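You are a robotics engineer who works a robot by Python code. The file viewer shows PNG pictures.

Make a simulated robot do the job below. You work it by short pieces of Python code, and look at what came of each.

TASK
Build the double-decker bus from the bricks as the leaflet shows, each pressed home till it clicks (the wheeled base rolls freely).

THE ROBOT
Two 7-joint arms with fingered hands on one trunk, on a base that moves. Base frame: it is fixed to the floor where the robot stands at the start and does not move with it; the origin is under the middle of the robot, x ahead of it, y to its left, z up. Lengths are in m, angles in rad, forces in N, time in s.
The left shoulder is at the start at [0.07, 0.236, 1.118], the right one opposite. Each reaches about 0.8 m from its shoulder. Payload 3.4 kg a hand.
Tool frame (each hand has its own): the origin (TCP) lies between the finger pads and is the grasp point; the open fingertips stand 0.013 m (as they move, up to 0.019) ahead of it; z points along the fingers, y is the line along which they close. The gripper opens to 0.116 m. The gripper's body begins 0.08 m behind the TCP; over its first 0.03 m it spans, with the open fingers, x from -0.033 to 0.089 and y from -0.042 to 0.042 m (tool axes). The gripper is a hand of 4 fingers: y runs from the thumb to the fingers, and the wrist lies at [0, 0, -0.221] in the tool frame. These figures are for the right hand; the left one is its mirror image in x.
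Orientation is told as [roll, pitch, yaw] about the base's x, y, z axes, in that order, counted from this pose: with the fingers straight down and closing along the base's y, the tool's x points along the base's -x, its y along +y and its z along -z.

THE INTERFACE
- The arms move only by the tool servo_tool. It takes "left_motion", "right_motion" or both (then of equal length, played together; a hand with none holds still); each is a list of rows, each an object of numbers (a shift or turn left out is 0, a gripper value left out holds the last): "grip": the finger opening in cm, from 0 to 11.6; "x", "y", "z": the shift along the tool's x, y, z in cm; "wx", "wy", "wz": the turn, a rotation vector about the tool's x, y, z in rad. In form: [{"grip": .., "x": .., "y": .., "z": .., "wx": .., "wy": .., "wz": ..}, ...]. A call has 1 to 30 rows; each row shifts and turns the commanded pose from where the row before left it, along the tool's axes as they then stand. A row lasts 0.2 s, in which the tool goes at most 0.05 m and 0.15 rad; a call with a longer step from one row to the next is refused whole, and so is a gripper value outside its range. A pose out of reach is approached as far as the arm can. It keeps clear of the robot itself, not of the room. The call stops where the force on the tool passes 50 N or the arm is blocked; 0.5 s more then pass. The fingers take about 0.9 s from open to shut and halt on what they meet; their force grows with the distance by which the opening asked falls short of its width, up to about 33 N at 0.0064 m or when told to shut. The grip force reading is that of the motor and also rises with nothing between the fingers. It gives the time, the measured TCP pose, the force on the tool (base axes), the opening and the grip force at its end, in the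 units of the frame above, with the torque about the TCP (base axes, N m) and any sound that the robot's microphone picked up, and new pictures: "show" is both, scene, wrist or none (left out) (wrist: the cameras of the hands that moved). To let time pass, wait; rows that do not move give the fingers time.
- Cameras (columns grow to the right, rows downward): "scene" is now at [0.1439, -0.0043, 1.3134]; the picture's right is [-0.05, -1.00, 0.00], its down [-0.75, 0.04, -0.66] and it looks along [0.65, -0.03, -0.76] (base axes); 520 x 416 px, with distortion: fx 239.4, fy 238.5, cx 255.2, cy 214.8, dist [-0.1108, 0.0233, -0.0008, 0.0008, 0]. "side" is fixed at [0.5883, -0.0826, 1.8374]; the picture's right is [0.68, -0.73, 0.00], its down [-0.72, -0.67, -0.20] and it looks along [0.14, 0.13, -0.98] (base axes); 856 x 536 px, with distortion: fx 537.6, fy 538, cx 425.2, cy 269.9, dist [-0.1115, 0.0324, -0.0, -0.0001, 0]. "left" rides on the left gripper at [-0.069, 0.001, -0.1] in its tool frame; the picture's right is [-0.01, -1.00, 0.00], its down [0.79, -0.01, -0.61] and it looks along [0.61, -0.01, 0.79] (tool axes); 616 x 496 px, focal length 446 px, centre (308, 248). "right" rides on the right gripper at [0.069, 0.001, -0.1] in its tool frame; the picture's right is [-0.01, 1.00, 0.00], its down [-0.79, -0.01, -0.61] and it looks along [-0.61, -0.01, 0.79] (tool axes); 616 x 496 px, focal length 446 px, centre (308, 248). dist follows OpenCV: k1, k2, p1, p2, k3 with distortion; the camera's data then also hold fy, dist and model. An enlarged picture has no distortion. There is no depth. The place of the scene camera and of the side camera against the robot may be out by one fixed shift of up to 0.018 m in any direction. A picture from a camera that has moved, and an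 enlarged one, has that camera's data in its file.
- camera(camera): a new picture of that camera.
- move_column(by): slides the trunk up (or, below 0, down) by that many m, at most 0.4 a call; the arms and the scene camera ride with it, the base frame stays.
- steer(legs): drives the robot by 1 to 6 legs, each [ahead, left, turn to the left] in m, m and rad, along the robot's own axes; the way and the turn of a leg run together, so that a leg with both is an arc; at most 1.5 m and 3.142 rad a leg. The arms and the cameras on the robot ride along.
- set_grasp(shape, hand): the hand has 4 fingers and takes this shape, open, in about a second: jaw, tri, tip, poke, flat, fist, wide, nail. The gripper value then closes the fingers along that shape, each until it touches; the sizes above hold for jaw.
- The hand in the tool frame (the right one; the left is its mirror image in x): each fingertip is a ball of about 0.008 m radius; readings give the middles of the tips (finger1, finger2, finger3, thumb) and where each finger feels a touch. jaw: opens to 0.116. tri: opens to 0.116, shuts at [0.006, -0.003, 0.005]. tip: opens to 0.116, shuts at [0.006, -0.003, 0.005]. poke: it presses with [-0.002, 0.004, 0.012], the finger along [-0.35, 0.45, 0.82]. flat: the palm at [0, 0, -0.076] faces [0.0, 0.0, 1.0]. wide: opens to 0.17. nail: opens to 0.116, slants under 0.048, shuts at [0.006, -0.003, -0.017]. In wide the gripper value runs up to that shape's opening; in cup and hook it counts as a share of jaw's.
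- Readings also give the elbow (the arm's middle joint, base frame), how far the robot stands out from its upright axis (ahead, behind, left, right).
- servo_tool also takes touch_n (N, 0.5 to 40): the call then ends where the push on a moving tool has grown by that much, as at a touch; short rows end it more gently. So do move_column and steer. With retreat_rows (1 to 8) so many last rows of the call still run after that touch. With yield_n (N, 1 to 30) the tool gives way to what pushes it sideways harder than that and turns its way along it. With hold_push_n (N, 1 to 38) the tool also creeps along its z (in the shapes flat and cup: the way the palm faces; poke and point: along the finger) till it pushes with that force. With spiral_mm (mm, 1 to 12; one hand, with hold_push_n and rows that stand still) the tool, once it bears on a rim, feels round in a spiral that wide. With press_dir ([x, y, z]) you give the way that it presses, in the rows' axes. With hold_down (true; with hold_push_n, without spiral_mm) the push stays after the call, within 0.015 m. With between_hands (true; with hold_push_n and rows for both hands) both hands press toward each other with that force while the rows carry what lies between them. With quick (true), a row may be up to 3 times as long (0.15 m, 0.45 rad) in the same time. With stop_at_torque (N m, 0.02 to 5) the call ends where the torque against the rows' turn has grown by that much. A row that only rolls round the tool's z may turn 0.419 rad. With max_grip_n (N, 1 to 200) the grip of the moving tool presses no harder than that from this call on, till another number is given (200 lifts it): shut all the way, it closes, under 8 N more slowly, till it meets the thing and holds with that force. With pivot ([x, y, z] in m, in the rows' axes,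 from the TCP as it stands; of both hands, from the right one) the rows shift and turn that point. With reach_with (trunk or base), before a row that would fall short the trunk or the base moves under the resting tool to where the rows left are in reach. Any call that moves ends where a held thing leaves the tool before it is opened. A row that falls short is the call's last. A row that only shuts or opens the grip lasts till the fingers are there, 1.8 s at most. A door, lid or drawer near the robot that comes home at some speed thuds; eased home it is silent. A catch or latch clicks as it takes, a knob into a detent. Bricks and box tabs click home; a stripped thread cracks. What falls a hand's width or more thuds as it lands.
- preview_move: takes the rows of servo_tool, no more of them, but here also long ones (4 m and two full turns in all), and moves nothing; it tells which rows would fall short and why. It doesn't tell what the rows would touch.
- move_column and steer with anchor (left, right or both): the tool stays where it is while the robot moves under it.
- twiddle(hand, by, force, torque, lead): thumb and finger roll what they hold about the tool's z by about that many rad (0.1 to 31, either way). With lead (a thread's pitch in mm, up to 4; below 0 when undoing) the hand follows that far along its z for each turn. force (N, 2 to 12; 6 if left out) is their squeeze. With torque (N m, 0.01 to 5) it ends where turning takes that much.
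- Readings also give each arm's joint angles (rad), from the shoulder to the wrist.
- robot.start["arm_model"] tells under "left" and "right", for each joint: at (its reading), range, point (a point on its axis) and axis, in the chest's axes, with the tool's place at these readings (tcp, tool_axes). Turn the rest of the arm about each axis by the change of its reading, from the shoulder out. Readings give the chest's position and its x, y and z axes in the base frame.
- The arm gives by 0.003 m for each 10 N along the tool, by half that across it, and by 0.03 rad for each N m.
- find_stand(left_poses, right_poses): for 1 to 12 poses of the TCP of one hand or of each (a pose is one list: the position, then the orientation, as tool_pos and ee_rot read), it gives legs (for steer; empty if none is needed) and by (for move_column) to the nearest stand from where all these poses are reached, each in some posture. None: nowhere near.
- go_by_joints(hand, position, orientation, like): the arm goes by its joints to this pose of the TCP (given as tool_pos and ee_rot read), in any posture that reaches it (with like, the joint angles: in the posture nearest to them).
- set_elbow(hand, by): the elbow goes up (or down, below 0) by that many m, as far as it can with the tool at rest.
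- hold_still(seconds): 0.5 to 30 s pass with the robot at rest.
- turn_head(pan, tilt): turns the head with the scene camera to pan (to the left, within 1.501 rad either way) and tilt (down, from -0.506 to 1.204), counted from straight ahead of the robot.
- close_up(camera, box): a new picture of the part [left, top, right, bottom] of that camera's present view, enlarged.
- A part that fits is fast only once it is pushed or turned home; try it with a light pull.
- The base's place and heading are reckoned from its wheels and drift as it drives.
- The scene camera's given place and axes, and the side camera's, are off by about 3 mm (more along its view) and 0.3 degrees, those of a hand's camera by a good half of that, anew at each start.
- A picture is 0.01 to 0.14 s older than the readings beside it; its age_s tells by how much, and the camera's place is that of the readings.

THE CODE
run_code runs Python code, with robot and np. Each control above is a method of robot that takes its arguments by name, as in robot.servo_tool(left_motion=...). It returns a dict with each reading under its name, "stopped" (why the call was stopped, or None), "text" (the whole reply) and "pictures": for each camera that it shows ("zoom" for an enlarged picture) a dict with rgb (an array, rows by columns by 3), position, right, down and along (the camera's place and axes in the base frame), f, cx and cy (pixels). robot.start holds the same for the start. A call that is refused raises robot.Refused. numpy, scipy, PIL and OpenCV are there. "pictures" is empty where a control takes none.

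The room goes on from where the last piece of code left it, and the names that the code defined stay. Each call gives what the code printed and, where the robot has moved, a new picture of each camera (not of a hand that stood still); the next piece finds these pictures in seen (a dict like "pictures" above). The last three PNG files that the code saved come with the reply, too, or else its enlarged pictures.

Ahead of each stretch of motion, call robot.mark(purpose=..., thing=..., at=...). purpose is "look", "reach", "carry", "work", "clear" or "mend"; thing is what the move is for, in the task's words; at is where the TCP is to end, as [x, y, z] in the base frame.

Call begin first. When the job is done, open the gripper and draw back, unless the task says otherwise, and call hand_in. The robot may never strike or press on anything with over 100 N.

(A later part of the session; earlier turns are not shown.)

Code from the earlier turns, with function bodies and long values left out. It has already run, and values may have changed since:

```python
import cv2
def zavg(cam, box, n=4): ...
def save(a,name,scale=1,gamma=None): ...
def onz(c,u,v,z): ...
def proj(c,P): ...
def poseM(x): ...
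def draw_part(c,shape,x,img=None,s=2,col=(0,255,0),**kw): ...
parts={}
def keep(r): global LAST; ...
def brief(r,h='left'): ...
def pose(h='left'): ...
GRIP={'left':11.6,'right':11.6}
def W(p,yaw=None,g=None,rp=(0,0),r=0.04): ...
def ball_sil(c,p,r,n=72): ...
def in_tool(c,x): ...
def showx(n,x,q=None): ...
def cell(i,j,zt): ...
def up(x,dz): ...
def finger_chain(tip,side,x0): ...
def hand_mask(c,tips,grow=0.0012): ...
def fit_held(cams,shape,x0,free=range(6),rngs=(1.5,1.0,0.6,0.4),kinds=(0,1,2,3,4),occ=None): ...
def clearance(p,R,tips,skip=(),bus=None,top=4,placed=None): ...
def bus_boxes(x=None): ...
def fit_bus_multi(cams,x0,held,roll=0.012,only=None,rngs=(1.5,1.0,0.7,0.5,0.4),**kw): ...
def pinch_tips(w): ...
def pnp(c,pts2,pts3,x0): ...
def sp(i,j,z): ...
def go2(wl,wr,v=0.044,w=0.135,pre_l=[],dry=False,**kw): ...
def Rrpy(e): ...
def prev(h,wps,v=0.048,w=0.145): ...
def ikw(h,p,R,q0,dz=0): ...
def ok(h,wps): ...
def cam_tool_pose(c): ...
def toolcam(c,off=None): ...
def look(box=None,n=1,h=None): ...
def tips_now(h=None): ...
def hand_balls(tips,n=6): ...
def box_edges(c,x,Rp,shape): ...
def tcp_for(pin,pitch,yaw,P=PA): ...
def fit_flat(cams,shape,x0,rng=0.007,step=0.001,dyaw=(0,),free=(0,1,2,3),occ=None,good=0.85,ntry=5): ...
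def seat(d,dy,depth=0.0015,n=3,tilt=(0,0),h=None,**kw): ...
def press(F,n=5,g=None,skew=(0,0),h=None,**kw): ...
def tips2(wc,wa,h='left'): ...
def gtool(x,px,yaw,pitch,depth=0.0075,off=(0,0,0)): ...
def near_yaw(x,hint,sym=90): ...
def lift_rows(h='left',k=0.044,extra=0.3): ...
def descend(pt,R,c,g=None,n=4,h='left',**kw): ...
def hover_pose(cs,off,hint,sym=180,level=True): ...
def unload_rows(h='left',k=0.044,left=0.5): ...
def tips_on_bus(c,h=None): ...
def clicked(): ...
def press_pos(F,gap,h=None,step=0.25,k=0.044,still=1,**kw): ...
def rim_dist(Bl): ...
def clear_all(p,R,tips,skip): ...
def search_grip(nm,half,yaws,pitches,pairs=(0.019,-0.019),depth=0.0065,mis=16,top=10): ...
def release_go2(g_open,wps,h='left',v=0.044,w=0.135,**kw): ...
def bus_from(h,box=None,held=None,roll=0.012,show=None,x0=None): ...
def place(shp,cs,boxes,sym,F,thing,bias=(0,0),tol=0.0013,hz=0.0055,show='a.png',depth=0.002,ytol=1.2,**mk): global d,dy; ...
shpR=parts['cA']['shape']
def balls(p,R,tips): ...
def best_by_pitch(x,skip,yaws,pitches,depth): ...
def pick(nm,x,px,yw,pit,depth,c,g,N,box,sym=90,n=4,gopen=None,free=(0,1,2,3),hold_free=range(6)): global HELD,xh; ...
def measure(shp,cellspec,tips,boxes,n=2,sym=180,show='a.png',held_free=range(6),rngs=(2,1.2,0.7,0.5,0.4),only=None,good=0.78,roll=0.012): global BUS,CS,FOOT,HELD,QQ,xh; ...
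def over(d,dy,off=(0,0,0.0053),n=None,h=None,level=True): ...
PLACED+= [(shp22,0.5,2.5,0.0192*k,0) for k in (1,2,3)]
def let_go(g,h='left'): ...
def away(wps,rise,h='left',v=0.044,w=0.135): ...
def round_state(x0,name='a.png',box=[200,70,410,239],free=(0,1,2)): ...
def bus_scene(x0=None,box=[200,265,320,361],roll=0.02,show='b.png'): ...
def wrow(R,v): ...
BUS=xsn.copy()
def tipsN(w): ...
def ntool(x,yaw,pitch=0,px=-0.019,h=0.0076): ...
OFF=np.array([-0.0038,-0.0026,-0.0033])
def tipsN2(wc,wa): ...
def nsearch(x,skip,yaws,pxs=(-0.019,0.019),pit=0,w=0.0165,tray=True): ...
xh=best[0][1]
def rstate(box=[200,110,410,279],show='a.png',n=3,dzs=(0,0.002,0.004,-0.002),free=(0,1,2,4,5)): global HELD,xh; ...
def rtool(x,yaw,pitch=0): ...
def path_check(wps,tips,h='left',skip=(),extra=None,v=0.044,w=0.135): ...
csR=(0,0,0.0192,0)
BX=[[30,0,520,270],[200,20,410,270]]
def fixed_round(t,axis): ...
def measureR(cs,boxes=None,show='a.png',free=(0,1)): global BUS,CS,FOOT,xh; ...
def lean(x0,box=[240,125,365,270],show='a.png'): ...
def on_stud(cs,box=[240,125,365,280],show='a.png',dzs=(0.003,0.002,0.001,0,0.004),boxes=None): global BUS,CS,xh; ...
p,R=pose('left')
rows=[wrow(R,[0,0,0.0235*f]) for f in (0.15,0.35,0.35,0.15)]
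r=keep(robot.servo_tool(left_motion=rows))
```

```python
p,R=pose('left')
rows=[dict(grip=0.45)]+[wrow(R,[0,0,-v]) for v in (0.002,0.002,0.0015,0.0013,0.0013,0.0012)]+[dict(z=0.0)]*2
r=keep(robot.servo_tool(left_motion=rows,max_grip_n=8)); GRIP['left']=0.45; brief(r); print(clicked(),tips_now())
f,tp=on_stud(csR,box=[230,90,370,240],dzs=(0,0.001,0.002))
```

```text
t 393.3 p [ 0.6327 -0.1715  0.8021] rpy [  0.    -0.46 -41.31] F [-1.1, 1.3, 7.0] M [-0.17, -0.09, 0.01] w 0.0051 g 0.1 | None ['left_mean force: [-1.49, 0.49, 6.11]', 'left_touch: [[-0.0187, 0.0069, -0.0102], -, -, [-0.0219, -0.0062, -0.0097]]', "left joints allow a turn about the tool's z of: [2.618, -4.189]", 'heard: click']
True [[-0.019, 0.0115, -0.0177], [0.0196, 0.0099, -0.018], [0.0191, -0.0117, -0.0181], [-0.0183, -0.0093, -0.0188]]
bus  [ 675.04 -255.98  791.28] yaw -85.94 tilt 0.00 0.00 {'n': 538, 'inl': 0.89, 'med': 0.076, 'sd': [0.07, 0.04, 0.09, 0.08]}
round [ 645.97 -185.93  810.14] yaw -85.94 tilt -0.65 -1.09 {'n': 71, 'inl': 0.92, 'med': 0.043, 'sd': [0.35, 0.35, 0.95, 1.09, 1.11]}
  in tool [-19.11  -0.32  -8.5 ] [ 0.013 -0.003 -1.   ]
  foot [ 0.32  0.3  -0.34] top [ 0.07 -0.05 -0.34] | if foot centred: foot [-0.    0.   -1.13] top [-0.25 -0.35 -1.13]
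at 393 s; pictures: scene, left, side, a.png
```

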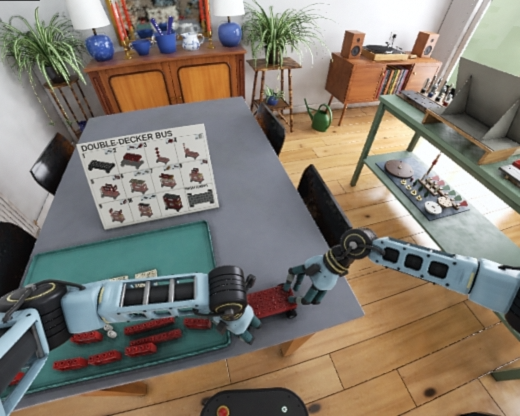

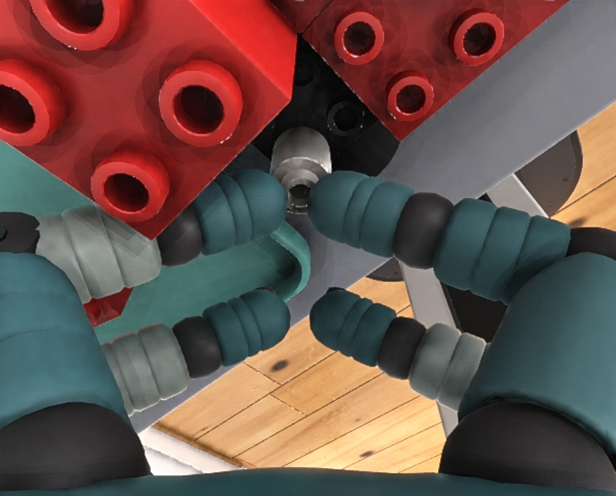

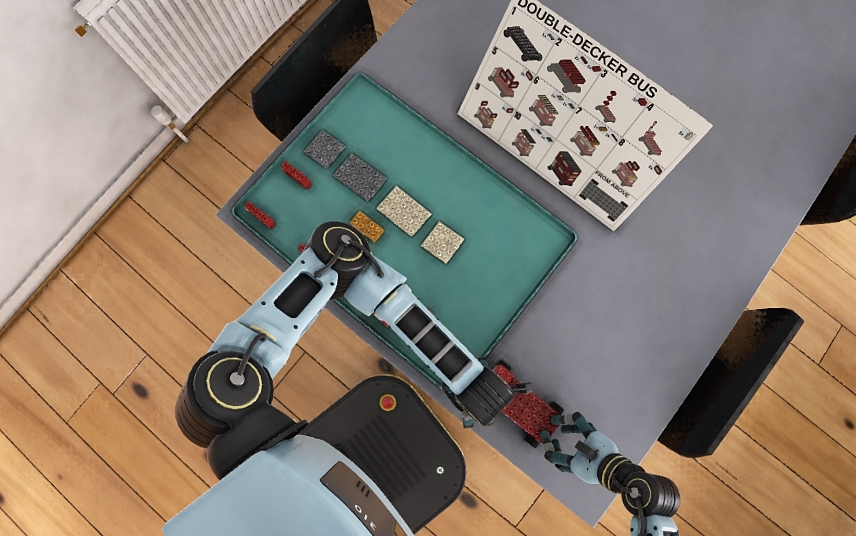

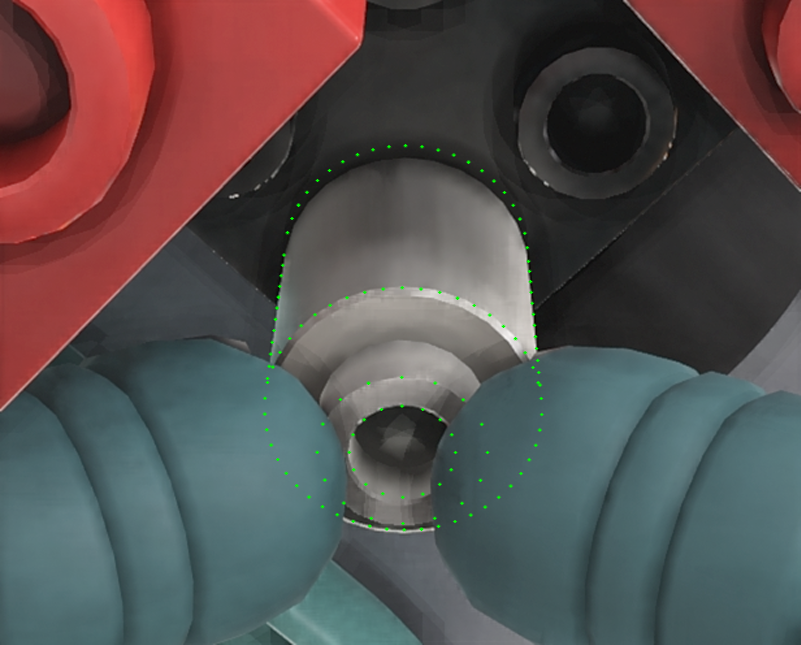

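```python
PLACED.append((shpR,0,0,0.0192,0))
z=zavg('scene',[60,290,160,370],4); save(z,'a.png',1.5,gamma=0.8)
zs=dict(z); zs['position']=np.array(z['position'])+[0.0074,-0.0056,-0.0005]
sd=robot.camera(camera='side')['pictures']['side']
print({k:v for k,v in sd.items() if k!='rgb'})
for n,uv in (('cB',(368,256)),('cC',(367,266)),('y24',(367,227)),('t44',(443,242))):
    print(n,onz(sd,uv[0],uv[1],0.7855 if n!='t44' else 0.772).round(4),parts[n]['x'][:3].round(4))
```

```text
{'position': array([ 0.5883, -0.0825,  1.8374]), 'right': array([ 0.6802, -0.733 ,  0.    ]), 'down': array([-0.7189, -0.6672, -0.1952]), 'along': array([ 0.143 ,  0.1328, -0.9808]), 'f': 537.6, 'cx': 425.2, 'cy': 269.9, 'fy': 538.0, 'dist': array([-1.115e-01,  3.240e-02, -0.000e+00, -1.000e-04,  0.000e+00]), 'model': 'radial', 'age_s': 0.085}
cB [0.6844 0.1635 0.7855] [0.7215 0.1685 0.7835]
cC [0.6683 0.1507 0.7855] [0.6737 0.1524 0.7835]
y24 [0.7263 0.207  0.7855] [0.733  0.2089 0.7835]
t44 [0.8109 0.0746 0.772 ] [0.8136 0.0721 0.7707]
at 393 s; pictures: a.png
```

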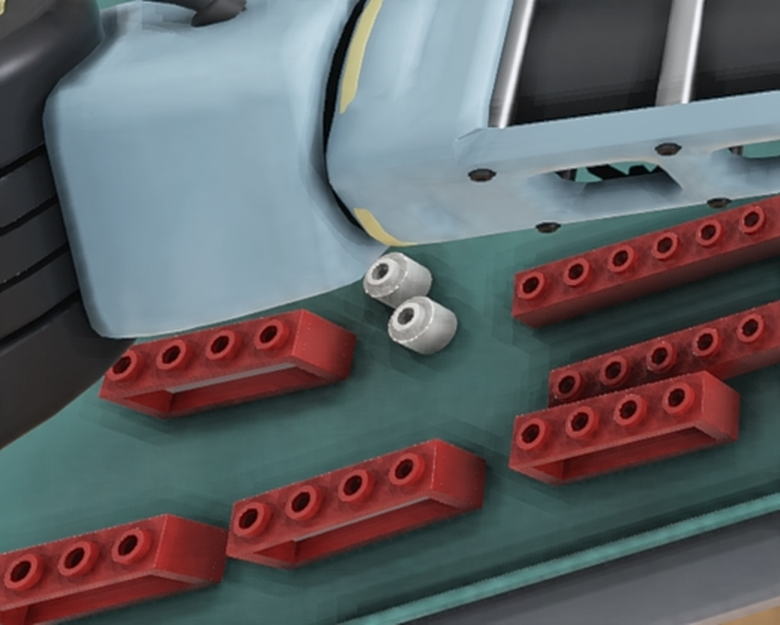

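```python
def px(z,u,v): return onz(z,u/1.5,v/1.5,0.7876-0.003)
ref=[px(zs,121,365),px(zs,270,334)]; print('wC studs', [onz(zs,u/1.5,v/1.5,0.8068-0.003).round(4) for u,v in ((121,365),(270,334))], parts['wC']['x'])
print('l8A last stud',px(zs,531,285).round(4), parts['l8A']['x'][:3]+poseM(parts['l8A']['x'])[0]@[-0.056,0,0],parts['l8A']['x'][:3]+poseM(parts['l8A']['x'])[0]@[0.056,0,0])
b=px(zs,381,271); c_=px(zs,407,317); print(b,c_)
```

```text
wC studs [array([0.6683, 0.2339, 0.8038]), array([0.6685, 0.1849, 0.8038])] [ 0.66588785  0.20970439  0.8027     -1.56217073  0.          0.        ]
l8A last stud [0.6737 0.105  0.7846] [0.67342587 0.10760474 0.7835    ] [ 0.68399095 -0.00389584  0.7835    ]
[0.69008987 0.16149582 0.7846    ] [0.67132275 0.14832258 0.7846    ]
at 393 s; pictures: none, as the robot has not moved
```

```python
parts['cB']['x']=np.r_[0.690,0.1632,0.7835,0,0,0]; parts['cC']['x']=np.r_[0.672,0.150,0.7835,0,0,0]
def nsearch2(nm,skip,yaws,pits,w=0.0155,h=-0.006,top=6,rolls=(0,)):
    x=parts[nm]['x']
    for pit in pits:
        out=[]
        for px in (-0.019,0.019):
            if pit*px>0: continue
            for yw in yaws:
                p,R=ntool(x,yw,pit,px,h); a=clear_all(p,R,tipsN(w),skip)
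                out.append((a[0][0],'cam' if px<0 else 'away',yw,a[0][1],a[1][:2]))
        out.sort(reverse=True); print(nm,'pitch',pit,out[:4])
p,R=ntool(parts['cB']['x'],0,20,-0.019,0); print([(p+R@np.array(t))[2].round(4) for t in tipsN(0.015)])
nsearch2('cB',('cB',),range(-100,215,5),(0,15,30,45,-15,-30,-45))
nsearch2('cC',('cC',),range(-100,215,5),(0,15,30,45,-15,-30,-45))
nsearch2('cC',('cC','cB'),range(-100,215,5),(0,15,30,45,-15,-30,-45))
nsearch2('cB',('cC','cB'),range(-100,215,5),(0,15,30,45,-15,-30,-45))
```

```text
[np.float64(0.7835), np.float64(0.7965), np.float64(0.7965), np.float64(0.7835)]
cB pitch 0 [(-0.7, 'cam', 5, 'wC', (3.5, 'cC')), (-0.7, 'away', 185, 'wC', (3.5, 'cC')), (-2.2, 'cam', 85, 'wE', (-1.1, 'cC')), (-2.2, 'away', -95, 'wE', (-1.1, 'cC'))]
cB pitch 15 [(-1.0, 'cam', 85, 'cC', (0.0, 'wC')), (-2.4, 'cam', 90, 'cC', (2.1, 'y24')), (-2.4, 'cam', 10, 'wC', (2.5, 'cC')), (-3.0, 'cam', 165, 'y24', (-2.4, 'cC'))]
cB pitch 30 [(-2.4, 'cam', 90, 'cC', (-0.8, 'y24')), (-2.5, 'cam', 85, 'wC', (-1.0, 'cC')), (-2.8, 'cam', 170, 'wC', (-2.1, 'l8A')), (-3.0, 'cam', 165, 'cC', (-0.3, 'l8A'))]
cB pitch 45 [(-3.3, 'cam', 25, 'wC', (8.8, 'cC')), (-5.1, 'cam', 20, 'wC', (7.5, 'cC')), (-5.2, 'cam', 90, 'y24', (-4.1, 'wC')), (-5.4, 'cam', 85, 'wC', (-2.2, 'y24'))]
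cB pitch -15 [(-1.0, 'away', -95, 'cC', (0.0, 'wC')), (-2.4, 'away', 190, 'wC', (2.5, 'cC')), (-2.4, 'away', -90, 'cC', (2.1, 'y24')), (-3.0, 'away', -15, 'y24', (-2.4, 'cC'))]
cB pitch -30 [(-2.4, 'away', -90, 'cC', (-0.8, 'y24')), (-2.5, 'away', -95, 'wC', (-1.0, 'cC')), (-2.8, 'away', -10, 'wC', (-2.1, 'l8A')), (-3.0, 'away', -15, 'cC', (-0.3, 'l8A'))]
cB pitch -45 [(-3.3, 'away', 205, 'wC', (8.8, 'cC')), (-3.8, 'away', 70, 'wC', (2.0, 'wE')), (-4.3, 'away', 65, 'wC', (2.9, 'wE')), (-5.1, 'away', 200, 'wC', (7.5, 'cC'))]
cC pitch 0 [(-3.5, 'cam', 160, 'cB', (-3.3, 'y24')), (-3.5, 'away', -20, 'cB', (-3.3, 'y24')), (-3.8, 'cam', 165, 'y24', (-3.7, 'l8A')), (-3.8, 'away', -15, 'y24', (-3.7, 'l8A'))]
cC pitch 15 [(-3.2, 'cam', 160, 'cB', (-2.6, 'wC')), (-4.7, 'cam', 155, 'cB', (-0.2, 'wC')), (-5.2, 'cam', -15, 'wC', (-4.6, 'l8A')), (-6.3, 'cam', 150, 'cB', (2.1, 'wC'))]
cC pitch 30 [(-2.6, 'cam', 55, 'wE', (0.7, 'wC')), (-2.9, 'cam', 50, 'wE', (-0.9, 'wC')), (-3.4, 'cam', 45, 'wC', (-1.5, 'wE')), (-3.8, 'cam', 60, 'wE', (1.4, 'l8A'))]
cC pitch 45 [(-2.7, 'cam', 70, 'wE', (-1.0, 'wC')), (-3.3, 'cam', 65, 'wC', (0.8, 'wE')), (-5.2, 'cam', 60, 'wC', (3.1, 'wE')), (-6.0, 'cam', 75, 'wE', (0.8, 'cB'))]
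cC pitch -15 [(-3.2, 'away', -20, 'cB', (-2.6, 'wC')), (-4.7, 'away', -25, 'cB', (-0.2, 'wC')), (-5.2, 'away', 165, 'wC', (-4.6, 'l8A')), (-6.3, 'away', 170, 'l8A', (-4.2, 'wC'))]
cC pitch -30 [(-5.5, 'away', 25, 'l8A', (-5.5, 'wC')), (-6.0, 'away', -30, 'cB', (-3.6, 'wC')), (-6.1, 'away', 30, 'wC', (-3.4, 'l8A')), (-6.4, 'away', -25, 'wC', (-4.4, 'cB'))]
cC pitch -45 [(-5.1, 'away', 35, 'wC', (-4.6, 'wE')), (-6.2, 'away', 30, 'l8A', (-3.7, 'wC')), (-6.4, 'away', 40, 'wE', (-6.2, 'wC')), (-7.1, 'away', 105, 'wE', (-6.5, 'cB'))]
cC pitch 0 [(-1.3, 'cam', 155, 'y24', (0.3, 'l8A')), (-1.3, 'away', -25, 'y24', (0.3, 'l8A')), (-2.9, 'cam', 150, 'l8A', (1.2, 'y24')), (-2.9, 'away', -30, 'l8A', (1.2, 'y24'))]
cC pitch 15 [(2.1, 'cam', 150, 'wC', (2.6, 'l8A')), (0.2, 'cam', 145, 'l8A', (2.7, 'wF')), (-0.2, 'cam', 155, 'wC', (2.4, 'l8A')), (-2.0, 'cam', 140, 'l8A', (2.4, 'wE'))]
cC pitch 30 [(-1.6, 'cam', 145, 'wE', (-0.7, 'wC')), (-2.6, 'cam', 55, 'wE', (0.7, 'wC')), (-2.9, 'cam', 50, 'wE', (-0.9, 'wC')), (-3.4, 'cam', 45, 'wC', (-1.5, 'wE'))]
cC pitch 45 [(-2.7, 'cam', 70, 'wE', (-1.0, 'wC')), (-3.3, 'cam', 65, 'wC', (0.8, 'wE')), (-4.4, 'cam', -70, 'wC', (-2.6, 'wE')), (-5.2, 'cam', 60, 'wC', (3.1, 'wE'))]
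cC pitch -15 [(2.1, 'away', -30, 'wC', (2.6, 'l8A')), (0.2, 'away', -35, 'l8A', (2.7, 'wF')), (-0.2, 'away', -25, 'wC', (2.4, 'l8A')), (-2.0, 'away', -40, 'l8A', (2.4, 'wE'))]
cC pitch -30 [(-1.6, 'away', -35, 'wE', (-0.7, 'wC')), (-3.6, 'away', -30, 'wC', (1.7, 'wE')), (-5.0, 'away', -40, 'wE', (1.8, 'wC')), (-5.5, 'away', 25, 'l8A', (-5.5, 'wC'))]
cC pitch -45 [(-4.4, 'away', 110, 'wC', (-2.6, 'wE')), (-5.1, 'away', 35, 'wC', (-4.6, 'wE')), (-6.2, 'away', 115, 'wC', (1.8, 'wF')), (-6.2, 'away', 30, 'l8A', (-3.7, 'wC'))]
cB pitch 0 [(0.4, 'cam', 90, 'wE', (1.4, 'l8A')), (0.4, 'away', -90, 'wE', (1.4, 'l8A')), (-0.6, 'cam', 95, 'l8A', (1.5, 'y24')), (-0.6, 'away', -85, 'l8A', (1.5, 'y24'))]
cB pitch 15 [(2.4, 'cam', 150, 'y24', (5.3, 'l8A')), (2.1, 'cam', 90, 'y24', (3.1, 'wC')), (1.2, 'cam', 155, 'y24', (3.7, 'l8A')), (0.8, 'cam', 145, 'y24', (7.8, 'l8A'))]
cB pitch 30 [(4.7, 'cam', 150, 'y24', (6.6, 'l8A')), (3.7, 'cam', 155, 'l8A', (6.0, 'wC')), (1.9, 'cam', 160, 'l8A', (3.4, 'wC')), (1.9, 'cam', 145, 'y24', (10.0, 'l8A'))]
cB pitch 45 [(-0.2, 'cam', 145, 'wC', (2.2, 'y24')), (-1.4, 'cam', 140, 'y24', (2.1, 'wC')), (-1.9, 'cam', 150, 'wC', (5.6, 'y24')), (-3.3, 'cam', 25, 'wC', (16.3, 'y24'))]
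cB pitch -15 [(2.4, 'away', -30, 'y24', (5.3, 'l8A')), (2.1, 'away', -90, 'y24', (3.1, 'wC')), (1.2, 'away', -25, 'y24', (3.7, 'l8A')), (0.8, 'away', -35, 'y24', (7.8, 'l8A'))]
cB pitch -30 [(4.7, 'away', -30, 'y24', (6.6, 'l8A')), (3.7, 'away', -25, 'l8A', (6.0, 'wC')), (1.9, 'away', -20, 'l8A', (3.4, 'wC')), (1.9, 'away', -35, 'y24', (10.0, 'l8A'))]
cB pitch -45 [(-0.2, 'away', -35, 'wC', (2.2, 'y24')), (-1.4, 'away', -40, 'y24', (2.1, 'wC')), (-1.9, 'away', -30, 'wC', (5.6, 'y24')), (-3.3, 'away', 205, 'wC', (16.3, 'y24'))]
at 393 s; pictures: none, as the robot has not moved
```

```python
def rsearch(nm,skip,shape,yaws,pits,h,w,soft=(),top=3):
    x=parts[nm]['x']; res=[]
    for pit in pits:
        out=[]
        for px in (-0.019,0.019):
            if pit*px>0: continue
            for yw in yaws:
                if shape=='nail': p,R=ntool(x,yw,pit,px,h); t=tipsN(w)
                else: p,R=gtool(x,px,yw,pit,-h); t=tips2(w,w)
                a=clearance(p,R,t,skip=skip,top=3); a=sorted([(v+(2.5 if n in soft else 0),v,n) for v,n,_ in a])
                out.append((round(a[0][0],1),'cam' if px<0 else 'away',yw,a[0][1:],a[1][1:]))
        out.sort(reverse=True); print(nm,shape,'pitch',pit,out[:top])
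Y=range(-100,215,3)
for nm,sk,soft in (('cB',('cB',),('cC',)),('cC',('cC','cB'),())):
    rsearch(nm,sk,'nail',Y,(0,8,15,23,30),-0.0035,0.0148,soft)
    rsearch(nm,sk,'tip',Y,(0,15,30),-0.0045,0.018,soft)
```

```text
cB nail pitch 0 [(0.1, 'cam', 89, (-2.4, 'cC'), (0.3, 'wE')), (0.1, 'away', -91, (-2.4, 'cC'), (0.3, 'wE')), (-0.7, 'cam', 5, (-0.7, 'wC'), (5.2, 'l8A'))]
cB nail pitch 8 [(0.8, 'cam', 86, (0.8, 'wE'), (-1.3, 'cC')), (0.3, 'cam', 89, (-2.2, 'cC'), (2.1, 'wE')), (-0.2, 'cam', 83, (-0.2, 'wE'), (-0.0, 'wC'))]
cB nail pitch 15 [(0.5, 'cam', 86, (0.5, 'wC'), (-1.2, 'cC')), (0.4, 'cam', 89, (-2.1, 'cC'), (2.3, 'wC')), (-0.4, 'cam', 164, (-2.9, 'cC'), (-0.3, 'y24'))]
cB nail pitch 23 [(0.7, 'cam', 170, (0.7, 'l8A'), (-1.1, 'cC')), (0.5, 'cam', 173, (0.5, 'wC'), (0.6, 'l8A')), (0.5, 'cam', 89, (-2.0, 'cC'), (0.9, 'wC'))]
cB nail pitch 30 [(0.0, 'cam', 167, (-2.5, 'cC'), (0.6, 'wC')), (-0.2, 'cam', 89, (-0.2, 'wC'), (-2.0, 'cC')), (-0.4, 'cam', 92, (-0.4, 'y24'), (-2.7, 'cC'))]
cB tip pitch 0 [(1.2, 'cam', 86, (-1.3, 'cC'), (2.6, 'wC')), (1.2, 'away', -94, (-1.3, 'cC'), (2.6, 'wC')), (0.9, 'cam', 83, (0.9, 'wC'), (-0.4, 'cC'))]
cB tip pitch 15 [(0.3, 'cam', 20, (0.3, 'wC'), (4.7, 'cC')), (-0.5, 'cam', 164, (-3.0, 'cC'), (0.2, 'y24')), (-0.7, 'cam', 92, (-3.2, 'cC'), (0.2, 'wC'))]
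cB tip pitch 30 [(-0.6, 'cam', 167, (-3.1, 'cC'), (-0.2, 'wC')), (-0.9, 'cam', 29, (-0.9, 'wC'), (9.4, 'cC')), (-1.5, 'cam', 26, (-1.5, 'wC'), (8.8, 'cC'))]
cC nail pitch 0 [(0.8, 'cam', 155, (0.8, 'y24'), (1.2, 'wC')), (0.8, 'away', -25, (0.8, 'y24'), (1.2, 'wC')), (0.3, 'cam', 152, (0.3, 'l8A'), (2.0, 'y24'))]
cC nail pitch 8 [(2.4, 'cam', 149, (2.4, 'l8A'), (3.2, 'wC')), (1.8, 'cam', 152, (1.8, 'wC'), (3.8, 'l8A')), (0.7, 'cam', 146, (0.7, 'l8A'), (4.5, 'wC'))]
cC nail pitch 15 [(2.7, 'cam', 146, (2.7, 'l8A'), (3.4, 'wF')), (2.5, 'cam', 149, (2.5, 'wC'), (4.1, 'l8A')), (1.5, 'cam', 143, (1.5, 'l8A'), (3.1, 'wF'))]
cC nail pitch 23 [(2.7, 'cam', 146, (2.7, 'wF'), (3.1, 'wC')), (1.7, 'cam', 149, (1.7, 'wC'), (3.0, 'wF')), (1.6, 'cam', 143, (1.6, 'wE'), (3.2, 'wF'))]
cC nail pitch 30 [(0.3, 'cam', 146, (0.3, 'wE'), (0.4, 'wC')), (-0.8, 'cam', 53, (-0.8, 'wE'), (1.4, 'wC')), (-0.9, 'cam', 56, (-0.9, 'wE'), (2.9, 'wC'))]
cC tip pitch 0 [(2.8, 'cam', 149, (2.8, 'l8A'), (3.9, 'wC')), (2.8, 'away', -31, (2.8, 'l8A'), (3.9, 'wC')), (2.6, 'cam', 152, (2.6, 'wC'), (4.8, 'l8A'))]
cC tip pitch 15 [(3.0, 'cam', 92, (3.0, 'l8A'), (4.0, 'wE')), (2.8, 'cam', 143, (2.8, 'l8A'), (3.8, 'wC')), (2.3, 'cam', 146, (2.3, 'wC'), (4.4, 'l8A'))]
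cC tip pitch 30 [(5.3, 'cam', 83, (5.3, 'wE'), (6.3, 'l8A')), (5.1, 'cam', 80, (5.1, 'l8A'), (6.5, 'wE')), (4.2, 'cam', 86, (4.2, 'wE'), (7.8, 'l8A'))]
at 393 s; pictures: none, as the robot has not moved
```

```python
xB=parts['cB']['x'].copy()
pg,Rg=ntool(xB,89,8,-0.019,-0.0045); print(pg)
p,R=pose('left')
wps=[W(p+R[:,0]*0.03+[0,0,0.036],-38,1.0,r=0.03),W([0.70,-0.03,0.845],20,1.5,rp=(0,3),r=0.08),W(pg+[0.008,-0.02,0.06],80,1.5,rp=(0,8),r=0.03),W(pg+[0,0,0.034],89,1.5,rp=(0,8))]
X=path_check(wps,tipsN(0.0155))
robot.mark(purpose='reach',thing='second white round brick',at=list(map(float,pg)))
away(wps,0.016)
c=look(None,2); c['mask']=hand_mask(c,tips_now()); save(c,'b.png',1.3)
```

```text
[0.68962937 0.14196653 0.76441362]
20 [(3.9, 0, 'bus7'), (6.1, 0, 'bus7'), (8.8, 0, 'bus7'), (9.6, 19, 'wC')]
every row is in reach
left fingertips at the last pose, as now bent (base frame): [[0.679, 0.164, 0.812], [0.68, 0.127, 0.818], [0.701, 0.126, 0.818], [0.7, 0.164, 0.812]]
t 399.0 p [0.6895 0.1449 0.7978] rpy [ 0.23  7.62 89.15] F [-0.1, 0.5, -0.5] M [0.0, 0.0, 0.03] w 0.0144 g 0.0 | None ["left joints allow a turn about the tool's z of: [3.665, -2.269]"]
   err mm [-0.13  2.93 -0.61] rows 24
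at 399 s; pictures: scene, left, side, b.png
```

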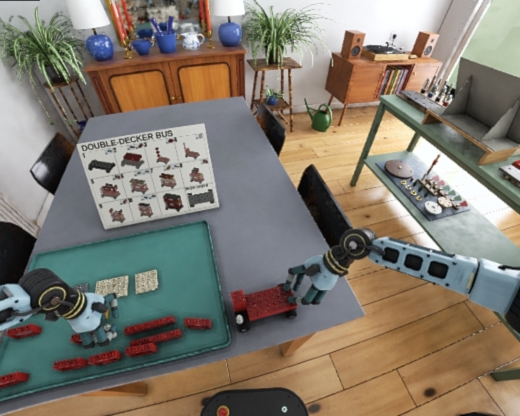

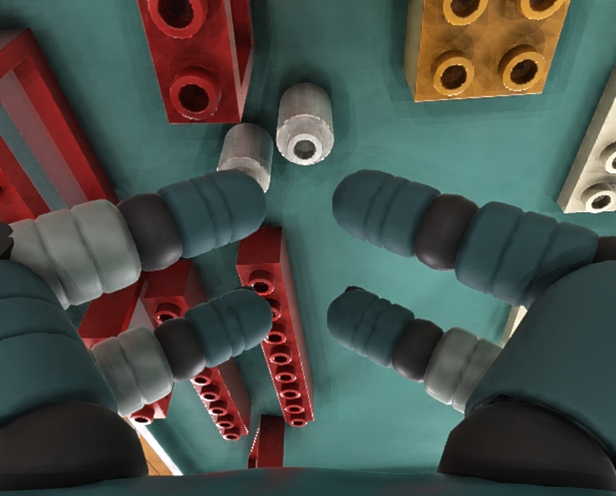

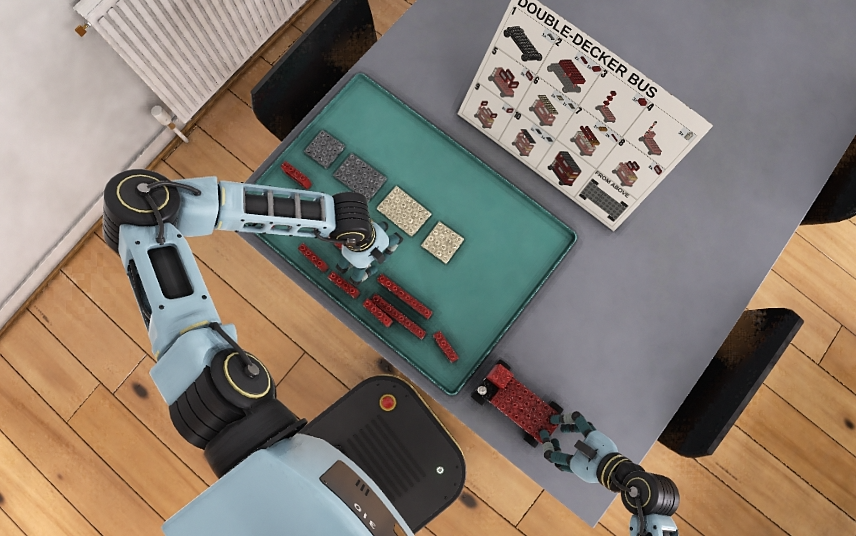

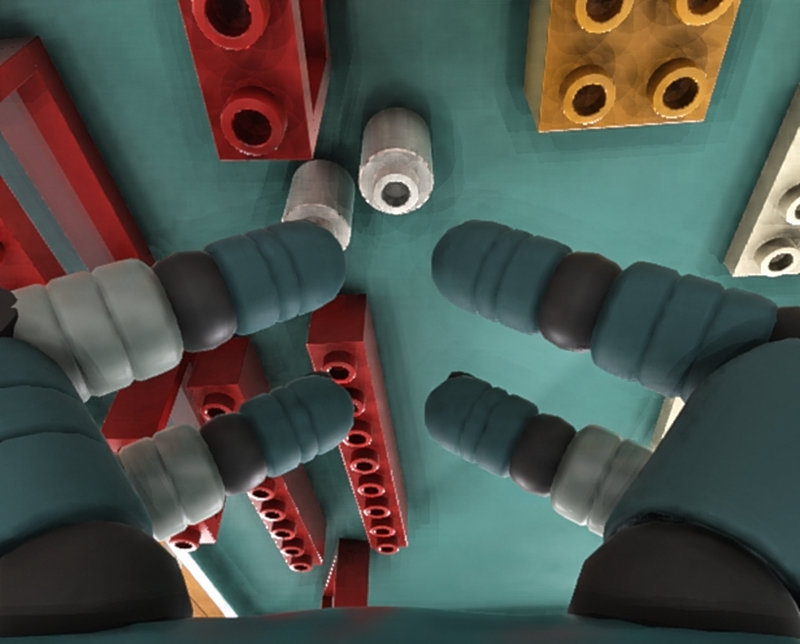

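```python
c0=look(None,3); c0['mask']=hand_mask(c0,tips_now())
c=look([120,0,420,240],3); c['mask']=hand_mask(c,tips_now(),0.0005)
c['position']=c0['position']; c['pos0']=c0['pos0']
for k in ('right','down','along'): pass
im=c['rgb']
for n,cams,fr in (('cB',[c],(0,1)),('cC',[c],(0,1)),('wC',[c0,c],(0,1,3)),('y24',[c0],(0,1,3)),('l8A',[c0],(0,1,3)),('wE',[c0],(0,1)),('l8B',[c0],(0,1))):
    occ=[(parts[m]['shape'],parts[m]['x']) for m in parts if m!=n and np.linalg.norm(parts[m]['x'][:2]-parts[n]['x'][:2])<0.12]
    x,q=fit_flat(cams,parts[n]['shape'],parts[n]['x'],rng=0.004,free=fr,occ=occ); showx(n,x,q); print('    moved',((x-parts[n]['x'])[:3]*1000).round(1))
    if q['inl']>0.6: parts[n]['x']=x
im=None
for n in ('cB','cC','wC','y24','l8A','wE','l8B'): im=draw_part(c0,parts[n]['shape'],parts[n]['x'],img=im,s=2)
save(im,'a.png')
```

```text
cB [691.72 164.91 783.5 ] yaw 0.00 tilt 0.00 0.00 {'n': 139, 'inl': 0.84, 'med': 0.078, 'sd': [0.05, 0.07]}
    moved [1.7 1.7 0. ]
cC [673.21 151.06 783.5 ] yaw 0.00 tilt 0.00 0.00 {'n': 58, 'inl': 0.83, 'med': 0.118, 'sd': [0.11, 0.19]}
    moved [1.2 1.1 0. ]
wC [670.61 212.74 802.7 ] yaw -90.21 tilt 0.00 0.00 {'n': 301, 'inl': 0.76, 'med': 0.099, 'sd': [0.1, 0.06, 0.26]}
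    moved [4.7 3.  0. ]
y24 [732.76 208.61 783.5 ] yaw -86.14 tilt 0.00 0.00 {'n': 209, 'inl': 0.82, 'med': 0.081, 'sd': [0.09, 0.04, 0.24]}
    moved [-0.2 -0.2  0. ]
l8A [680.18  53.44 783.5 ] yaw -84.74 tilt 0.00 0.00 {'n': 557, 'inl': 0.5, 'med': 0.196, 'sd': [0.03, 0.09, 0.05]}
    moved [1.5 1.6 0. ]
wE [614.25 155.81 802.7 ] yaw -84.50 tilt 0.00 0.00 {'n': 53, 'inl': 0.89, 'med': 0.051, 'sd': [0.08, 0.1]}
    moved [2.3 0.7 0. ]
l8B [642.82  35.31 783.5 ] yaw -84.67 tilt 0.00 0.00 {'n': 393, 'inl': 0.46, 'med': 0.225, 'sd': [0.05, 0.1]}
    moved [1.9 1.8 0. ]
at 399 s; pictures: a.png
```

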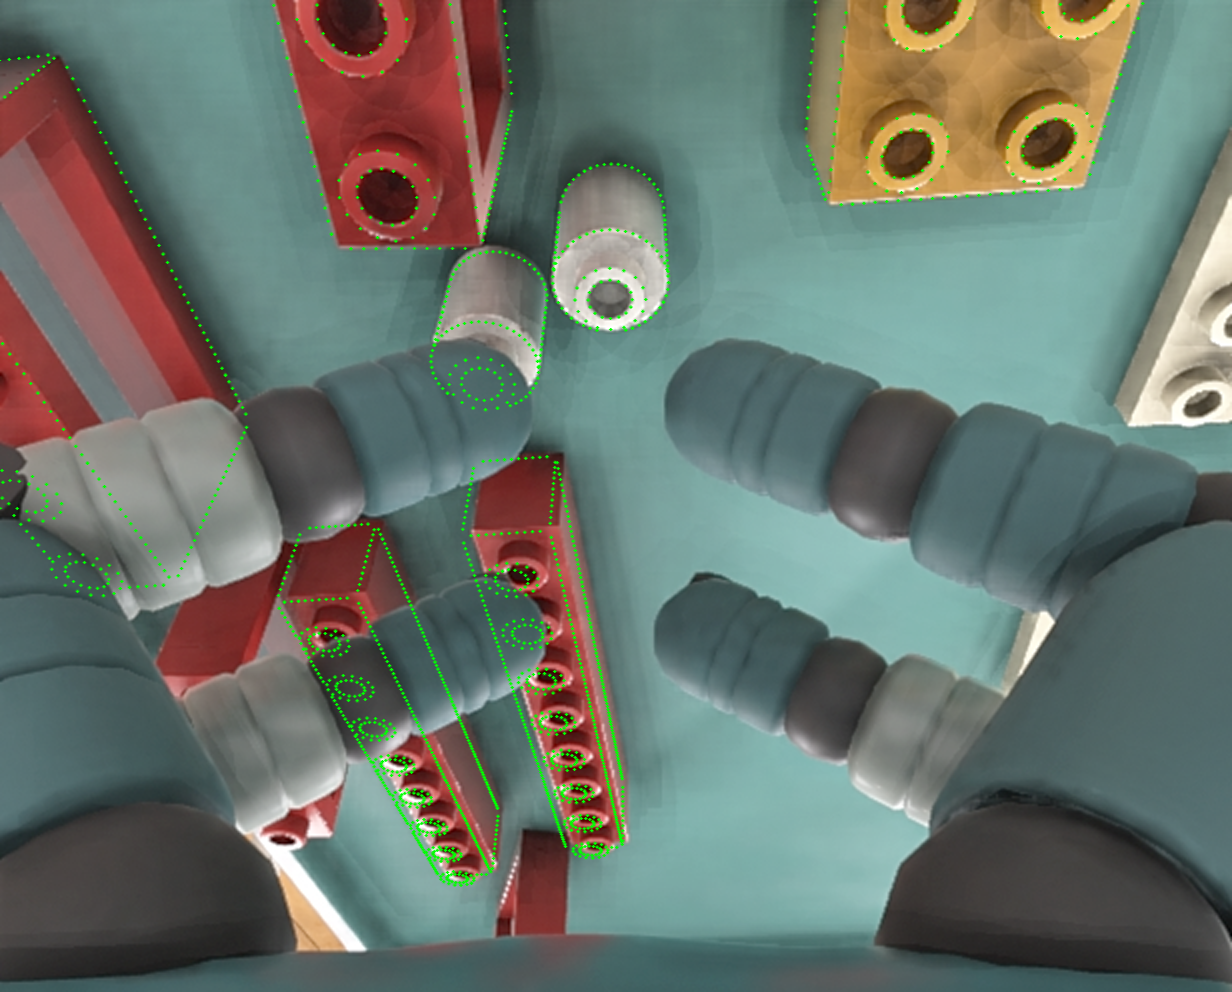

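```python
for n in ('l8A','l8B','wF'): parts[n]['x'][:2]+=[0.0017,0.0017]
xB=parts['cB']['x']
for pit in (5,8,12):
    for yw in (83,85,87,89,91):
        p,R=ntool(xB,yw,pit,-0.019,-0.005); print(pit,yw,[(a,b) for a,b,_ in clearance(p,R,tipsN(0.0152),skip=('cB',),top=5)])
```

```text
5 83 [(-2.5, 'wE'), (0.2, 'cC'), (2.7, 'wC'), (4.1, 'l8A'), (4.9, 'y24')]
5 85 [(-1.7, 'wE'), (-0.4, 'cC'), (3.3, 'l8A'), (3.8, 'wC'), (4.0, 'y24')]
5 87 [(-1.0, 'cC'), (-0.8, 'wE'), (2.6, 'l8A'), (3.1, 'y24'), (4.9, 'wC')]
5 89 [(-1.6, 'cC'), (0.2, 'wE'), (1.9, 'l8A'), (2.2, 'y24'), (6.0, 'wC')]
5 91 [(-2.3, 'cC'), (1.2, 'l8A'), (1.2, 'wE'), (1.2, 'y24'), (7.1, 'wC')]
8 83 [(-1.5, 'wE'), (0.3, 'cC'), (2.2, 'wC'), (4.3, 'l8A'), (4.6, 'y24')]
8 85 [(-0.8, 'wE'), (-0.3, 'cC'), (3.3, 'wC'), (3.5, 'l8A'), (3.7, 'y24')]
8 87 [(-0.9, 'cC'), (0.0, 'wE'), (2.8, 'l8A'), (2.8, 'y24'), (4.4, 'wC')]
8 89 [(-1.6, 'cC'), (0.9, 'wE'), (1.9, 'y24'), (2.1, 'l8A'), (5.5, 'wC')]
8 91 [(-2.2, 'cC'), (0.9, 'y24'), (1.4, 'l8A'), (1.8, 'wE'), (6.6, 'wC')]
12 83 [(0.1, 'wE'), (0.3, 'cC'), (1.6, 'wC'), (4.2, 'y24'), (5.1, 'l8A')]
12 85 [(-0.3, 'cC'), (0.7, 'wE'), (2.7, 'wC'), (3.3, 'y24'), (4.3, 'l8A')]
12 87 [(-0.8, 'cC'), (1.4, 'wE'), (2.4, 'y24'), (3.6, 'l8A'), (3.9, 'wC')]
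12 89 [(-1.5, 'cC'), (1.4, 'y24'), (2.1, 'wE'), (2.9, 'l8A'), (5.0, 'wC')]
12 91 [(-2.1, 'cC'), (0.4, 'y24'), (2.3, 'l8A'), (2.9, 'wE'), (6.1, 'wC')]
at 399 s; pictures: none, as the robot has not moved
```

```python
def draw_hand(c,tips,p=None,R=None,s=2,img=None,tool=False):
    im=img if img is not None else cv2.resize(c['rgb'],None,fx=s,fy=s,interpolation=cv2.INTER_CUBIC)
    for tip,side in zip(tips,(1,1,-1,-1)):
        for a,ra in finger_chain(tip,side,0.019*np.sign(tip[0])):
            cc=toolcam(c,OFF) if tool else c; P=a if tool else p+R@a
            for u,v in (proj(cc,ball_sil(cc,P,ra,48))+.5)*s-.5:
                if abs(u)<5000 and abs(v)<5000: cv2.circle(im,(int(u),int(v)),1,(255,255,0),-1)
    return im
save(draw_hand(c0,tipsN(0.0152),tool=True,s=1.6),'a.png')
z=zavg('scene',[55,290,135,354],4); z['position']=np.array(z['position'])+[0.0074,-0.0056,-0.0005]
pc,Rc=cam_tool_pose(c0); save(draw_hand(z,tipsN(0.0152),pc,Rc,s=2),'b.png')
```

```text
at 399 s; pictures: a.png, b.png
```

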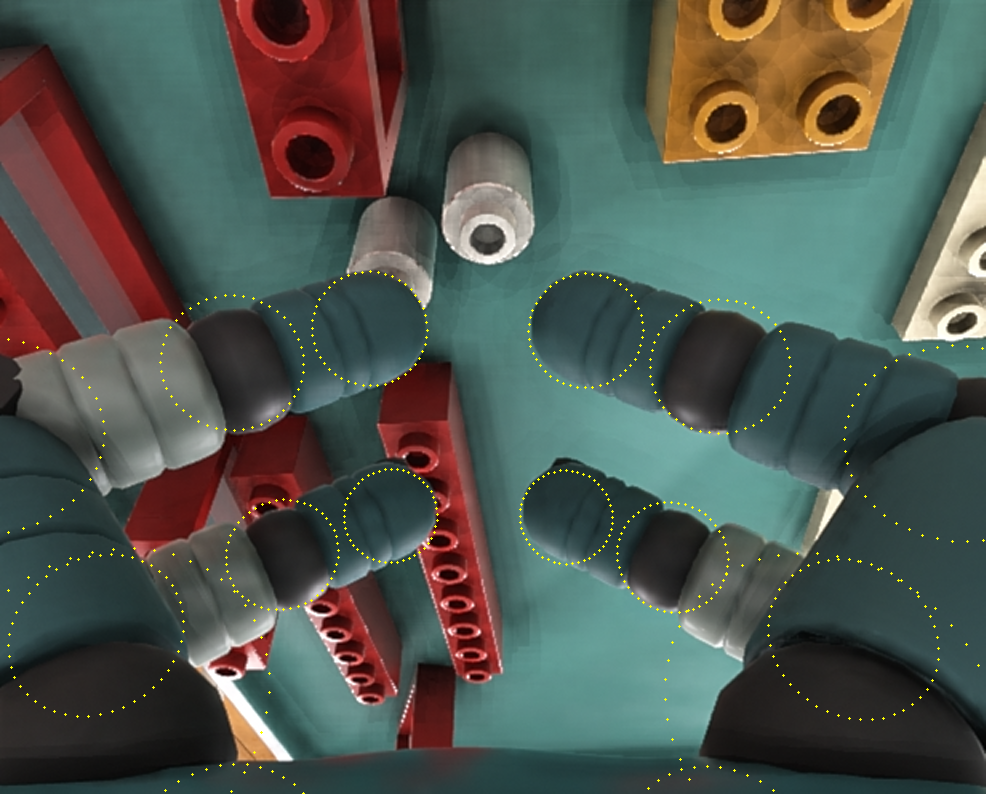

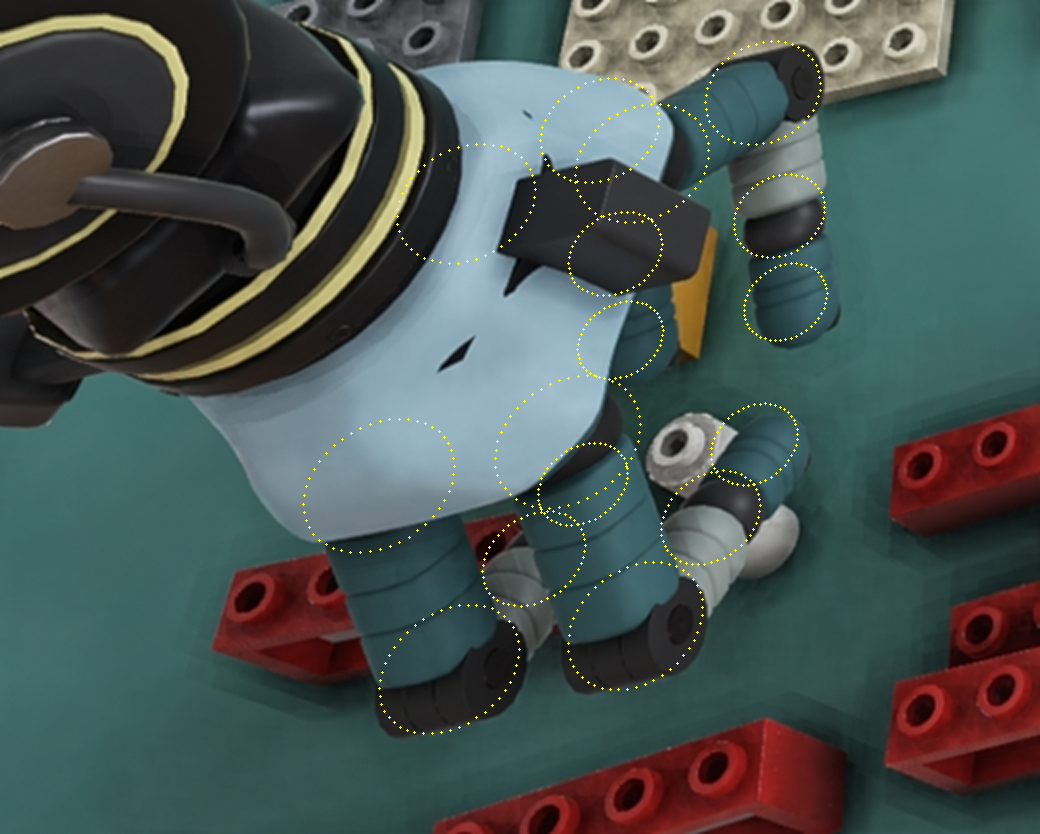

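```python
pg,Rg=ntool(xB,87,13,-0.019,-0.005)
print(clearance(pg,Rg,tipsN(0.0152),skip=('cB',),top=5))
descend(pg,Rg,c0,n=6,touch_n=4)
c=look([200,110,410,279],3); c['mask']=hand_mask(c,tips_now(),0.0)
xB,q=fit_flat([c],shpR,xB,rng=0.003,free=(0,1,2)); showx('cB',xB,q); t,Rr=in_tool(c,xB); print(t*1000,Rr[:,2])
ax=t+Rr[:,2]*((-0.0176-t[2])/Rr[2,2]); print('axis at tip level',ax*1000,'depth',(-0.0176-t[2])*1000)
save(draw_part(c,shpR,xB,s=1.2),'a.png')
```

```text
[(-0.8, 'cC', 0), (1.8, 'wE', 1), (2.2, 'y24', 3), (3.7, 'wC', 0), (3.9, 'l8A', 1)]
move [  0.4  -1.1 -30.1] [-5.54 -0.07 -1.9 ]
t 401.5 p [0.6901 0.142  0.7671] rpy [-0.23 13.06 87.32] F [-1.4, -1.1, 0.3] M [0.03, -0.03, -0.02] w 0.0144 g 0.0 | None ["left joints allow a turn about the tool's z of: [3.491, -2.443]"]
cB [691.52 163.67 782.57] yaw 0.00 tilt 0.00 0.00 {'n': 110, 'inl': 0.83, 'med': 0.064, 'sd': [0.07, 0.39, 0.39]}
[-17.31888457  -0.13247963 -20.3326083 ] [ 0.22582421 -0.00484122 -0.97415604]
axis at tip level [-17.9523448   -0.11889952 -17.6       ] depth 2.7326083033057773
at 402 s; pictures: scene, left, side, a.png
```

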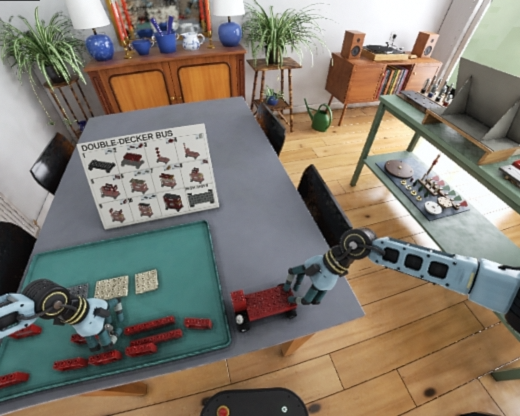

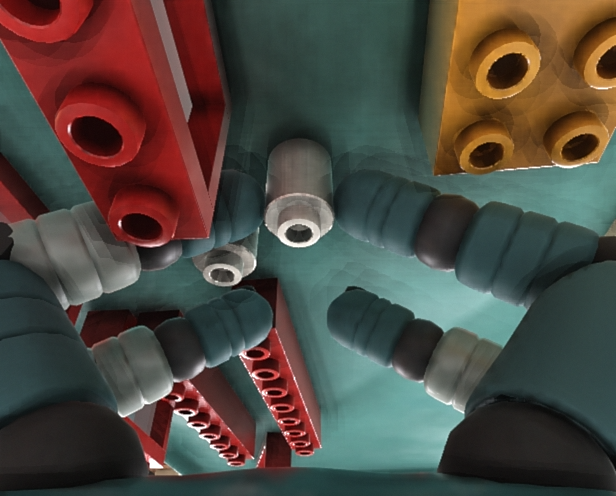

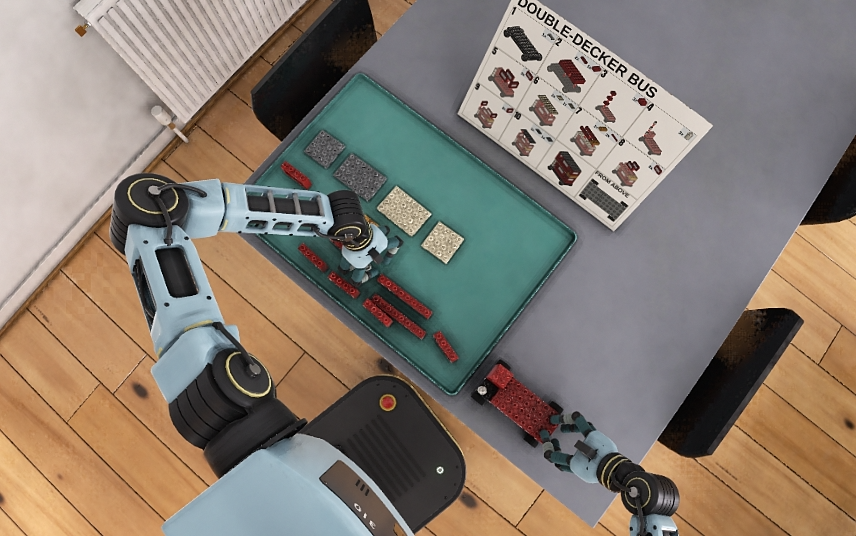

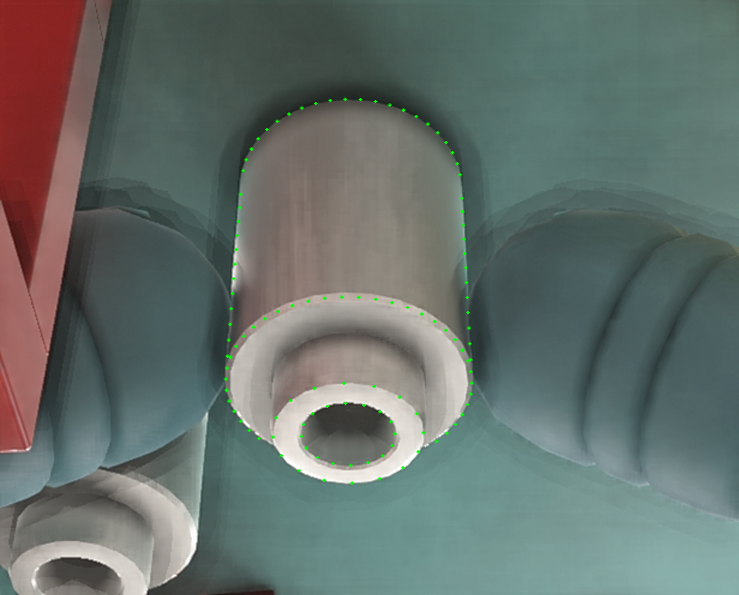

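```python
p,R=pose('left'); hx=R[:,0].copy(); hx[2]=0; hx/=np.linalg.norm(hx)
HELD=in_tool(c,xB); HELD=(HELD[0]+R.T@(np.array([0,0,0.0018])-hx*0.0006),HELD[1])
rows=[wrow(R,hx*0.0006+[0,0,-0.0018]),dict(z=0.0),dict(grip=0.9),dict(z=0.0)]+[wrow(R,[0,0,v]) for v in (0.001,0.002,0.002,0.001)]
r=keep(robot.servo_tool(left_motion=rows,max_grip_n=5)); GRIP['left']=0.9; brief(r); print(tips_now())
c=rstate(dzs=(0,0.002,-0.002,0.004,0.006))
```

```text
t 403.8 p [0.6912 0.1403 0.7695] rpy [-0.23 13.06 87.32] F [1.0, 0.5, 0.2] M [0.02, 0.0, 0.01] w 0.0068 g 0.3 | None ['left_touch: [[-0.0191, 0.0083, -0.0176], -, -, [-0.0193, -0.0079, -0.0176]]', "left joints allow a turn about the tool's z of: [3.491, -2.443]"]
[[-0.019, 0.0124, -0.0179], [0.0188, 0.0099, -0.0182], [0.0197, -0.0095, -0.0177], [-0.0184, -0.0117, -0.0186]]
round [692.53 165.2  784.94] yaw 0.10 tilt -1.94 1.14 {'n': 91, 'inl': 1.0, 'med': 0.026, 'sd': [0.08, 0.56, 0.57, 0.74, 0.33]}
   in tool [-20.56  -0.15 -20.82] [ 0.194 -0.022 -0.981] tool z 0.7693
at 404 s; pictures: scene, left, side, a.png
```

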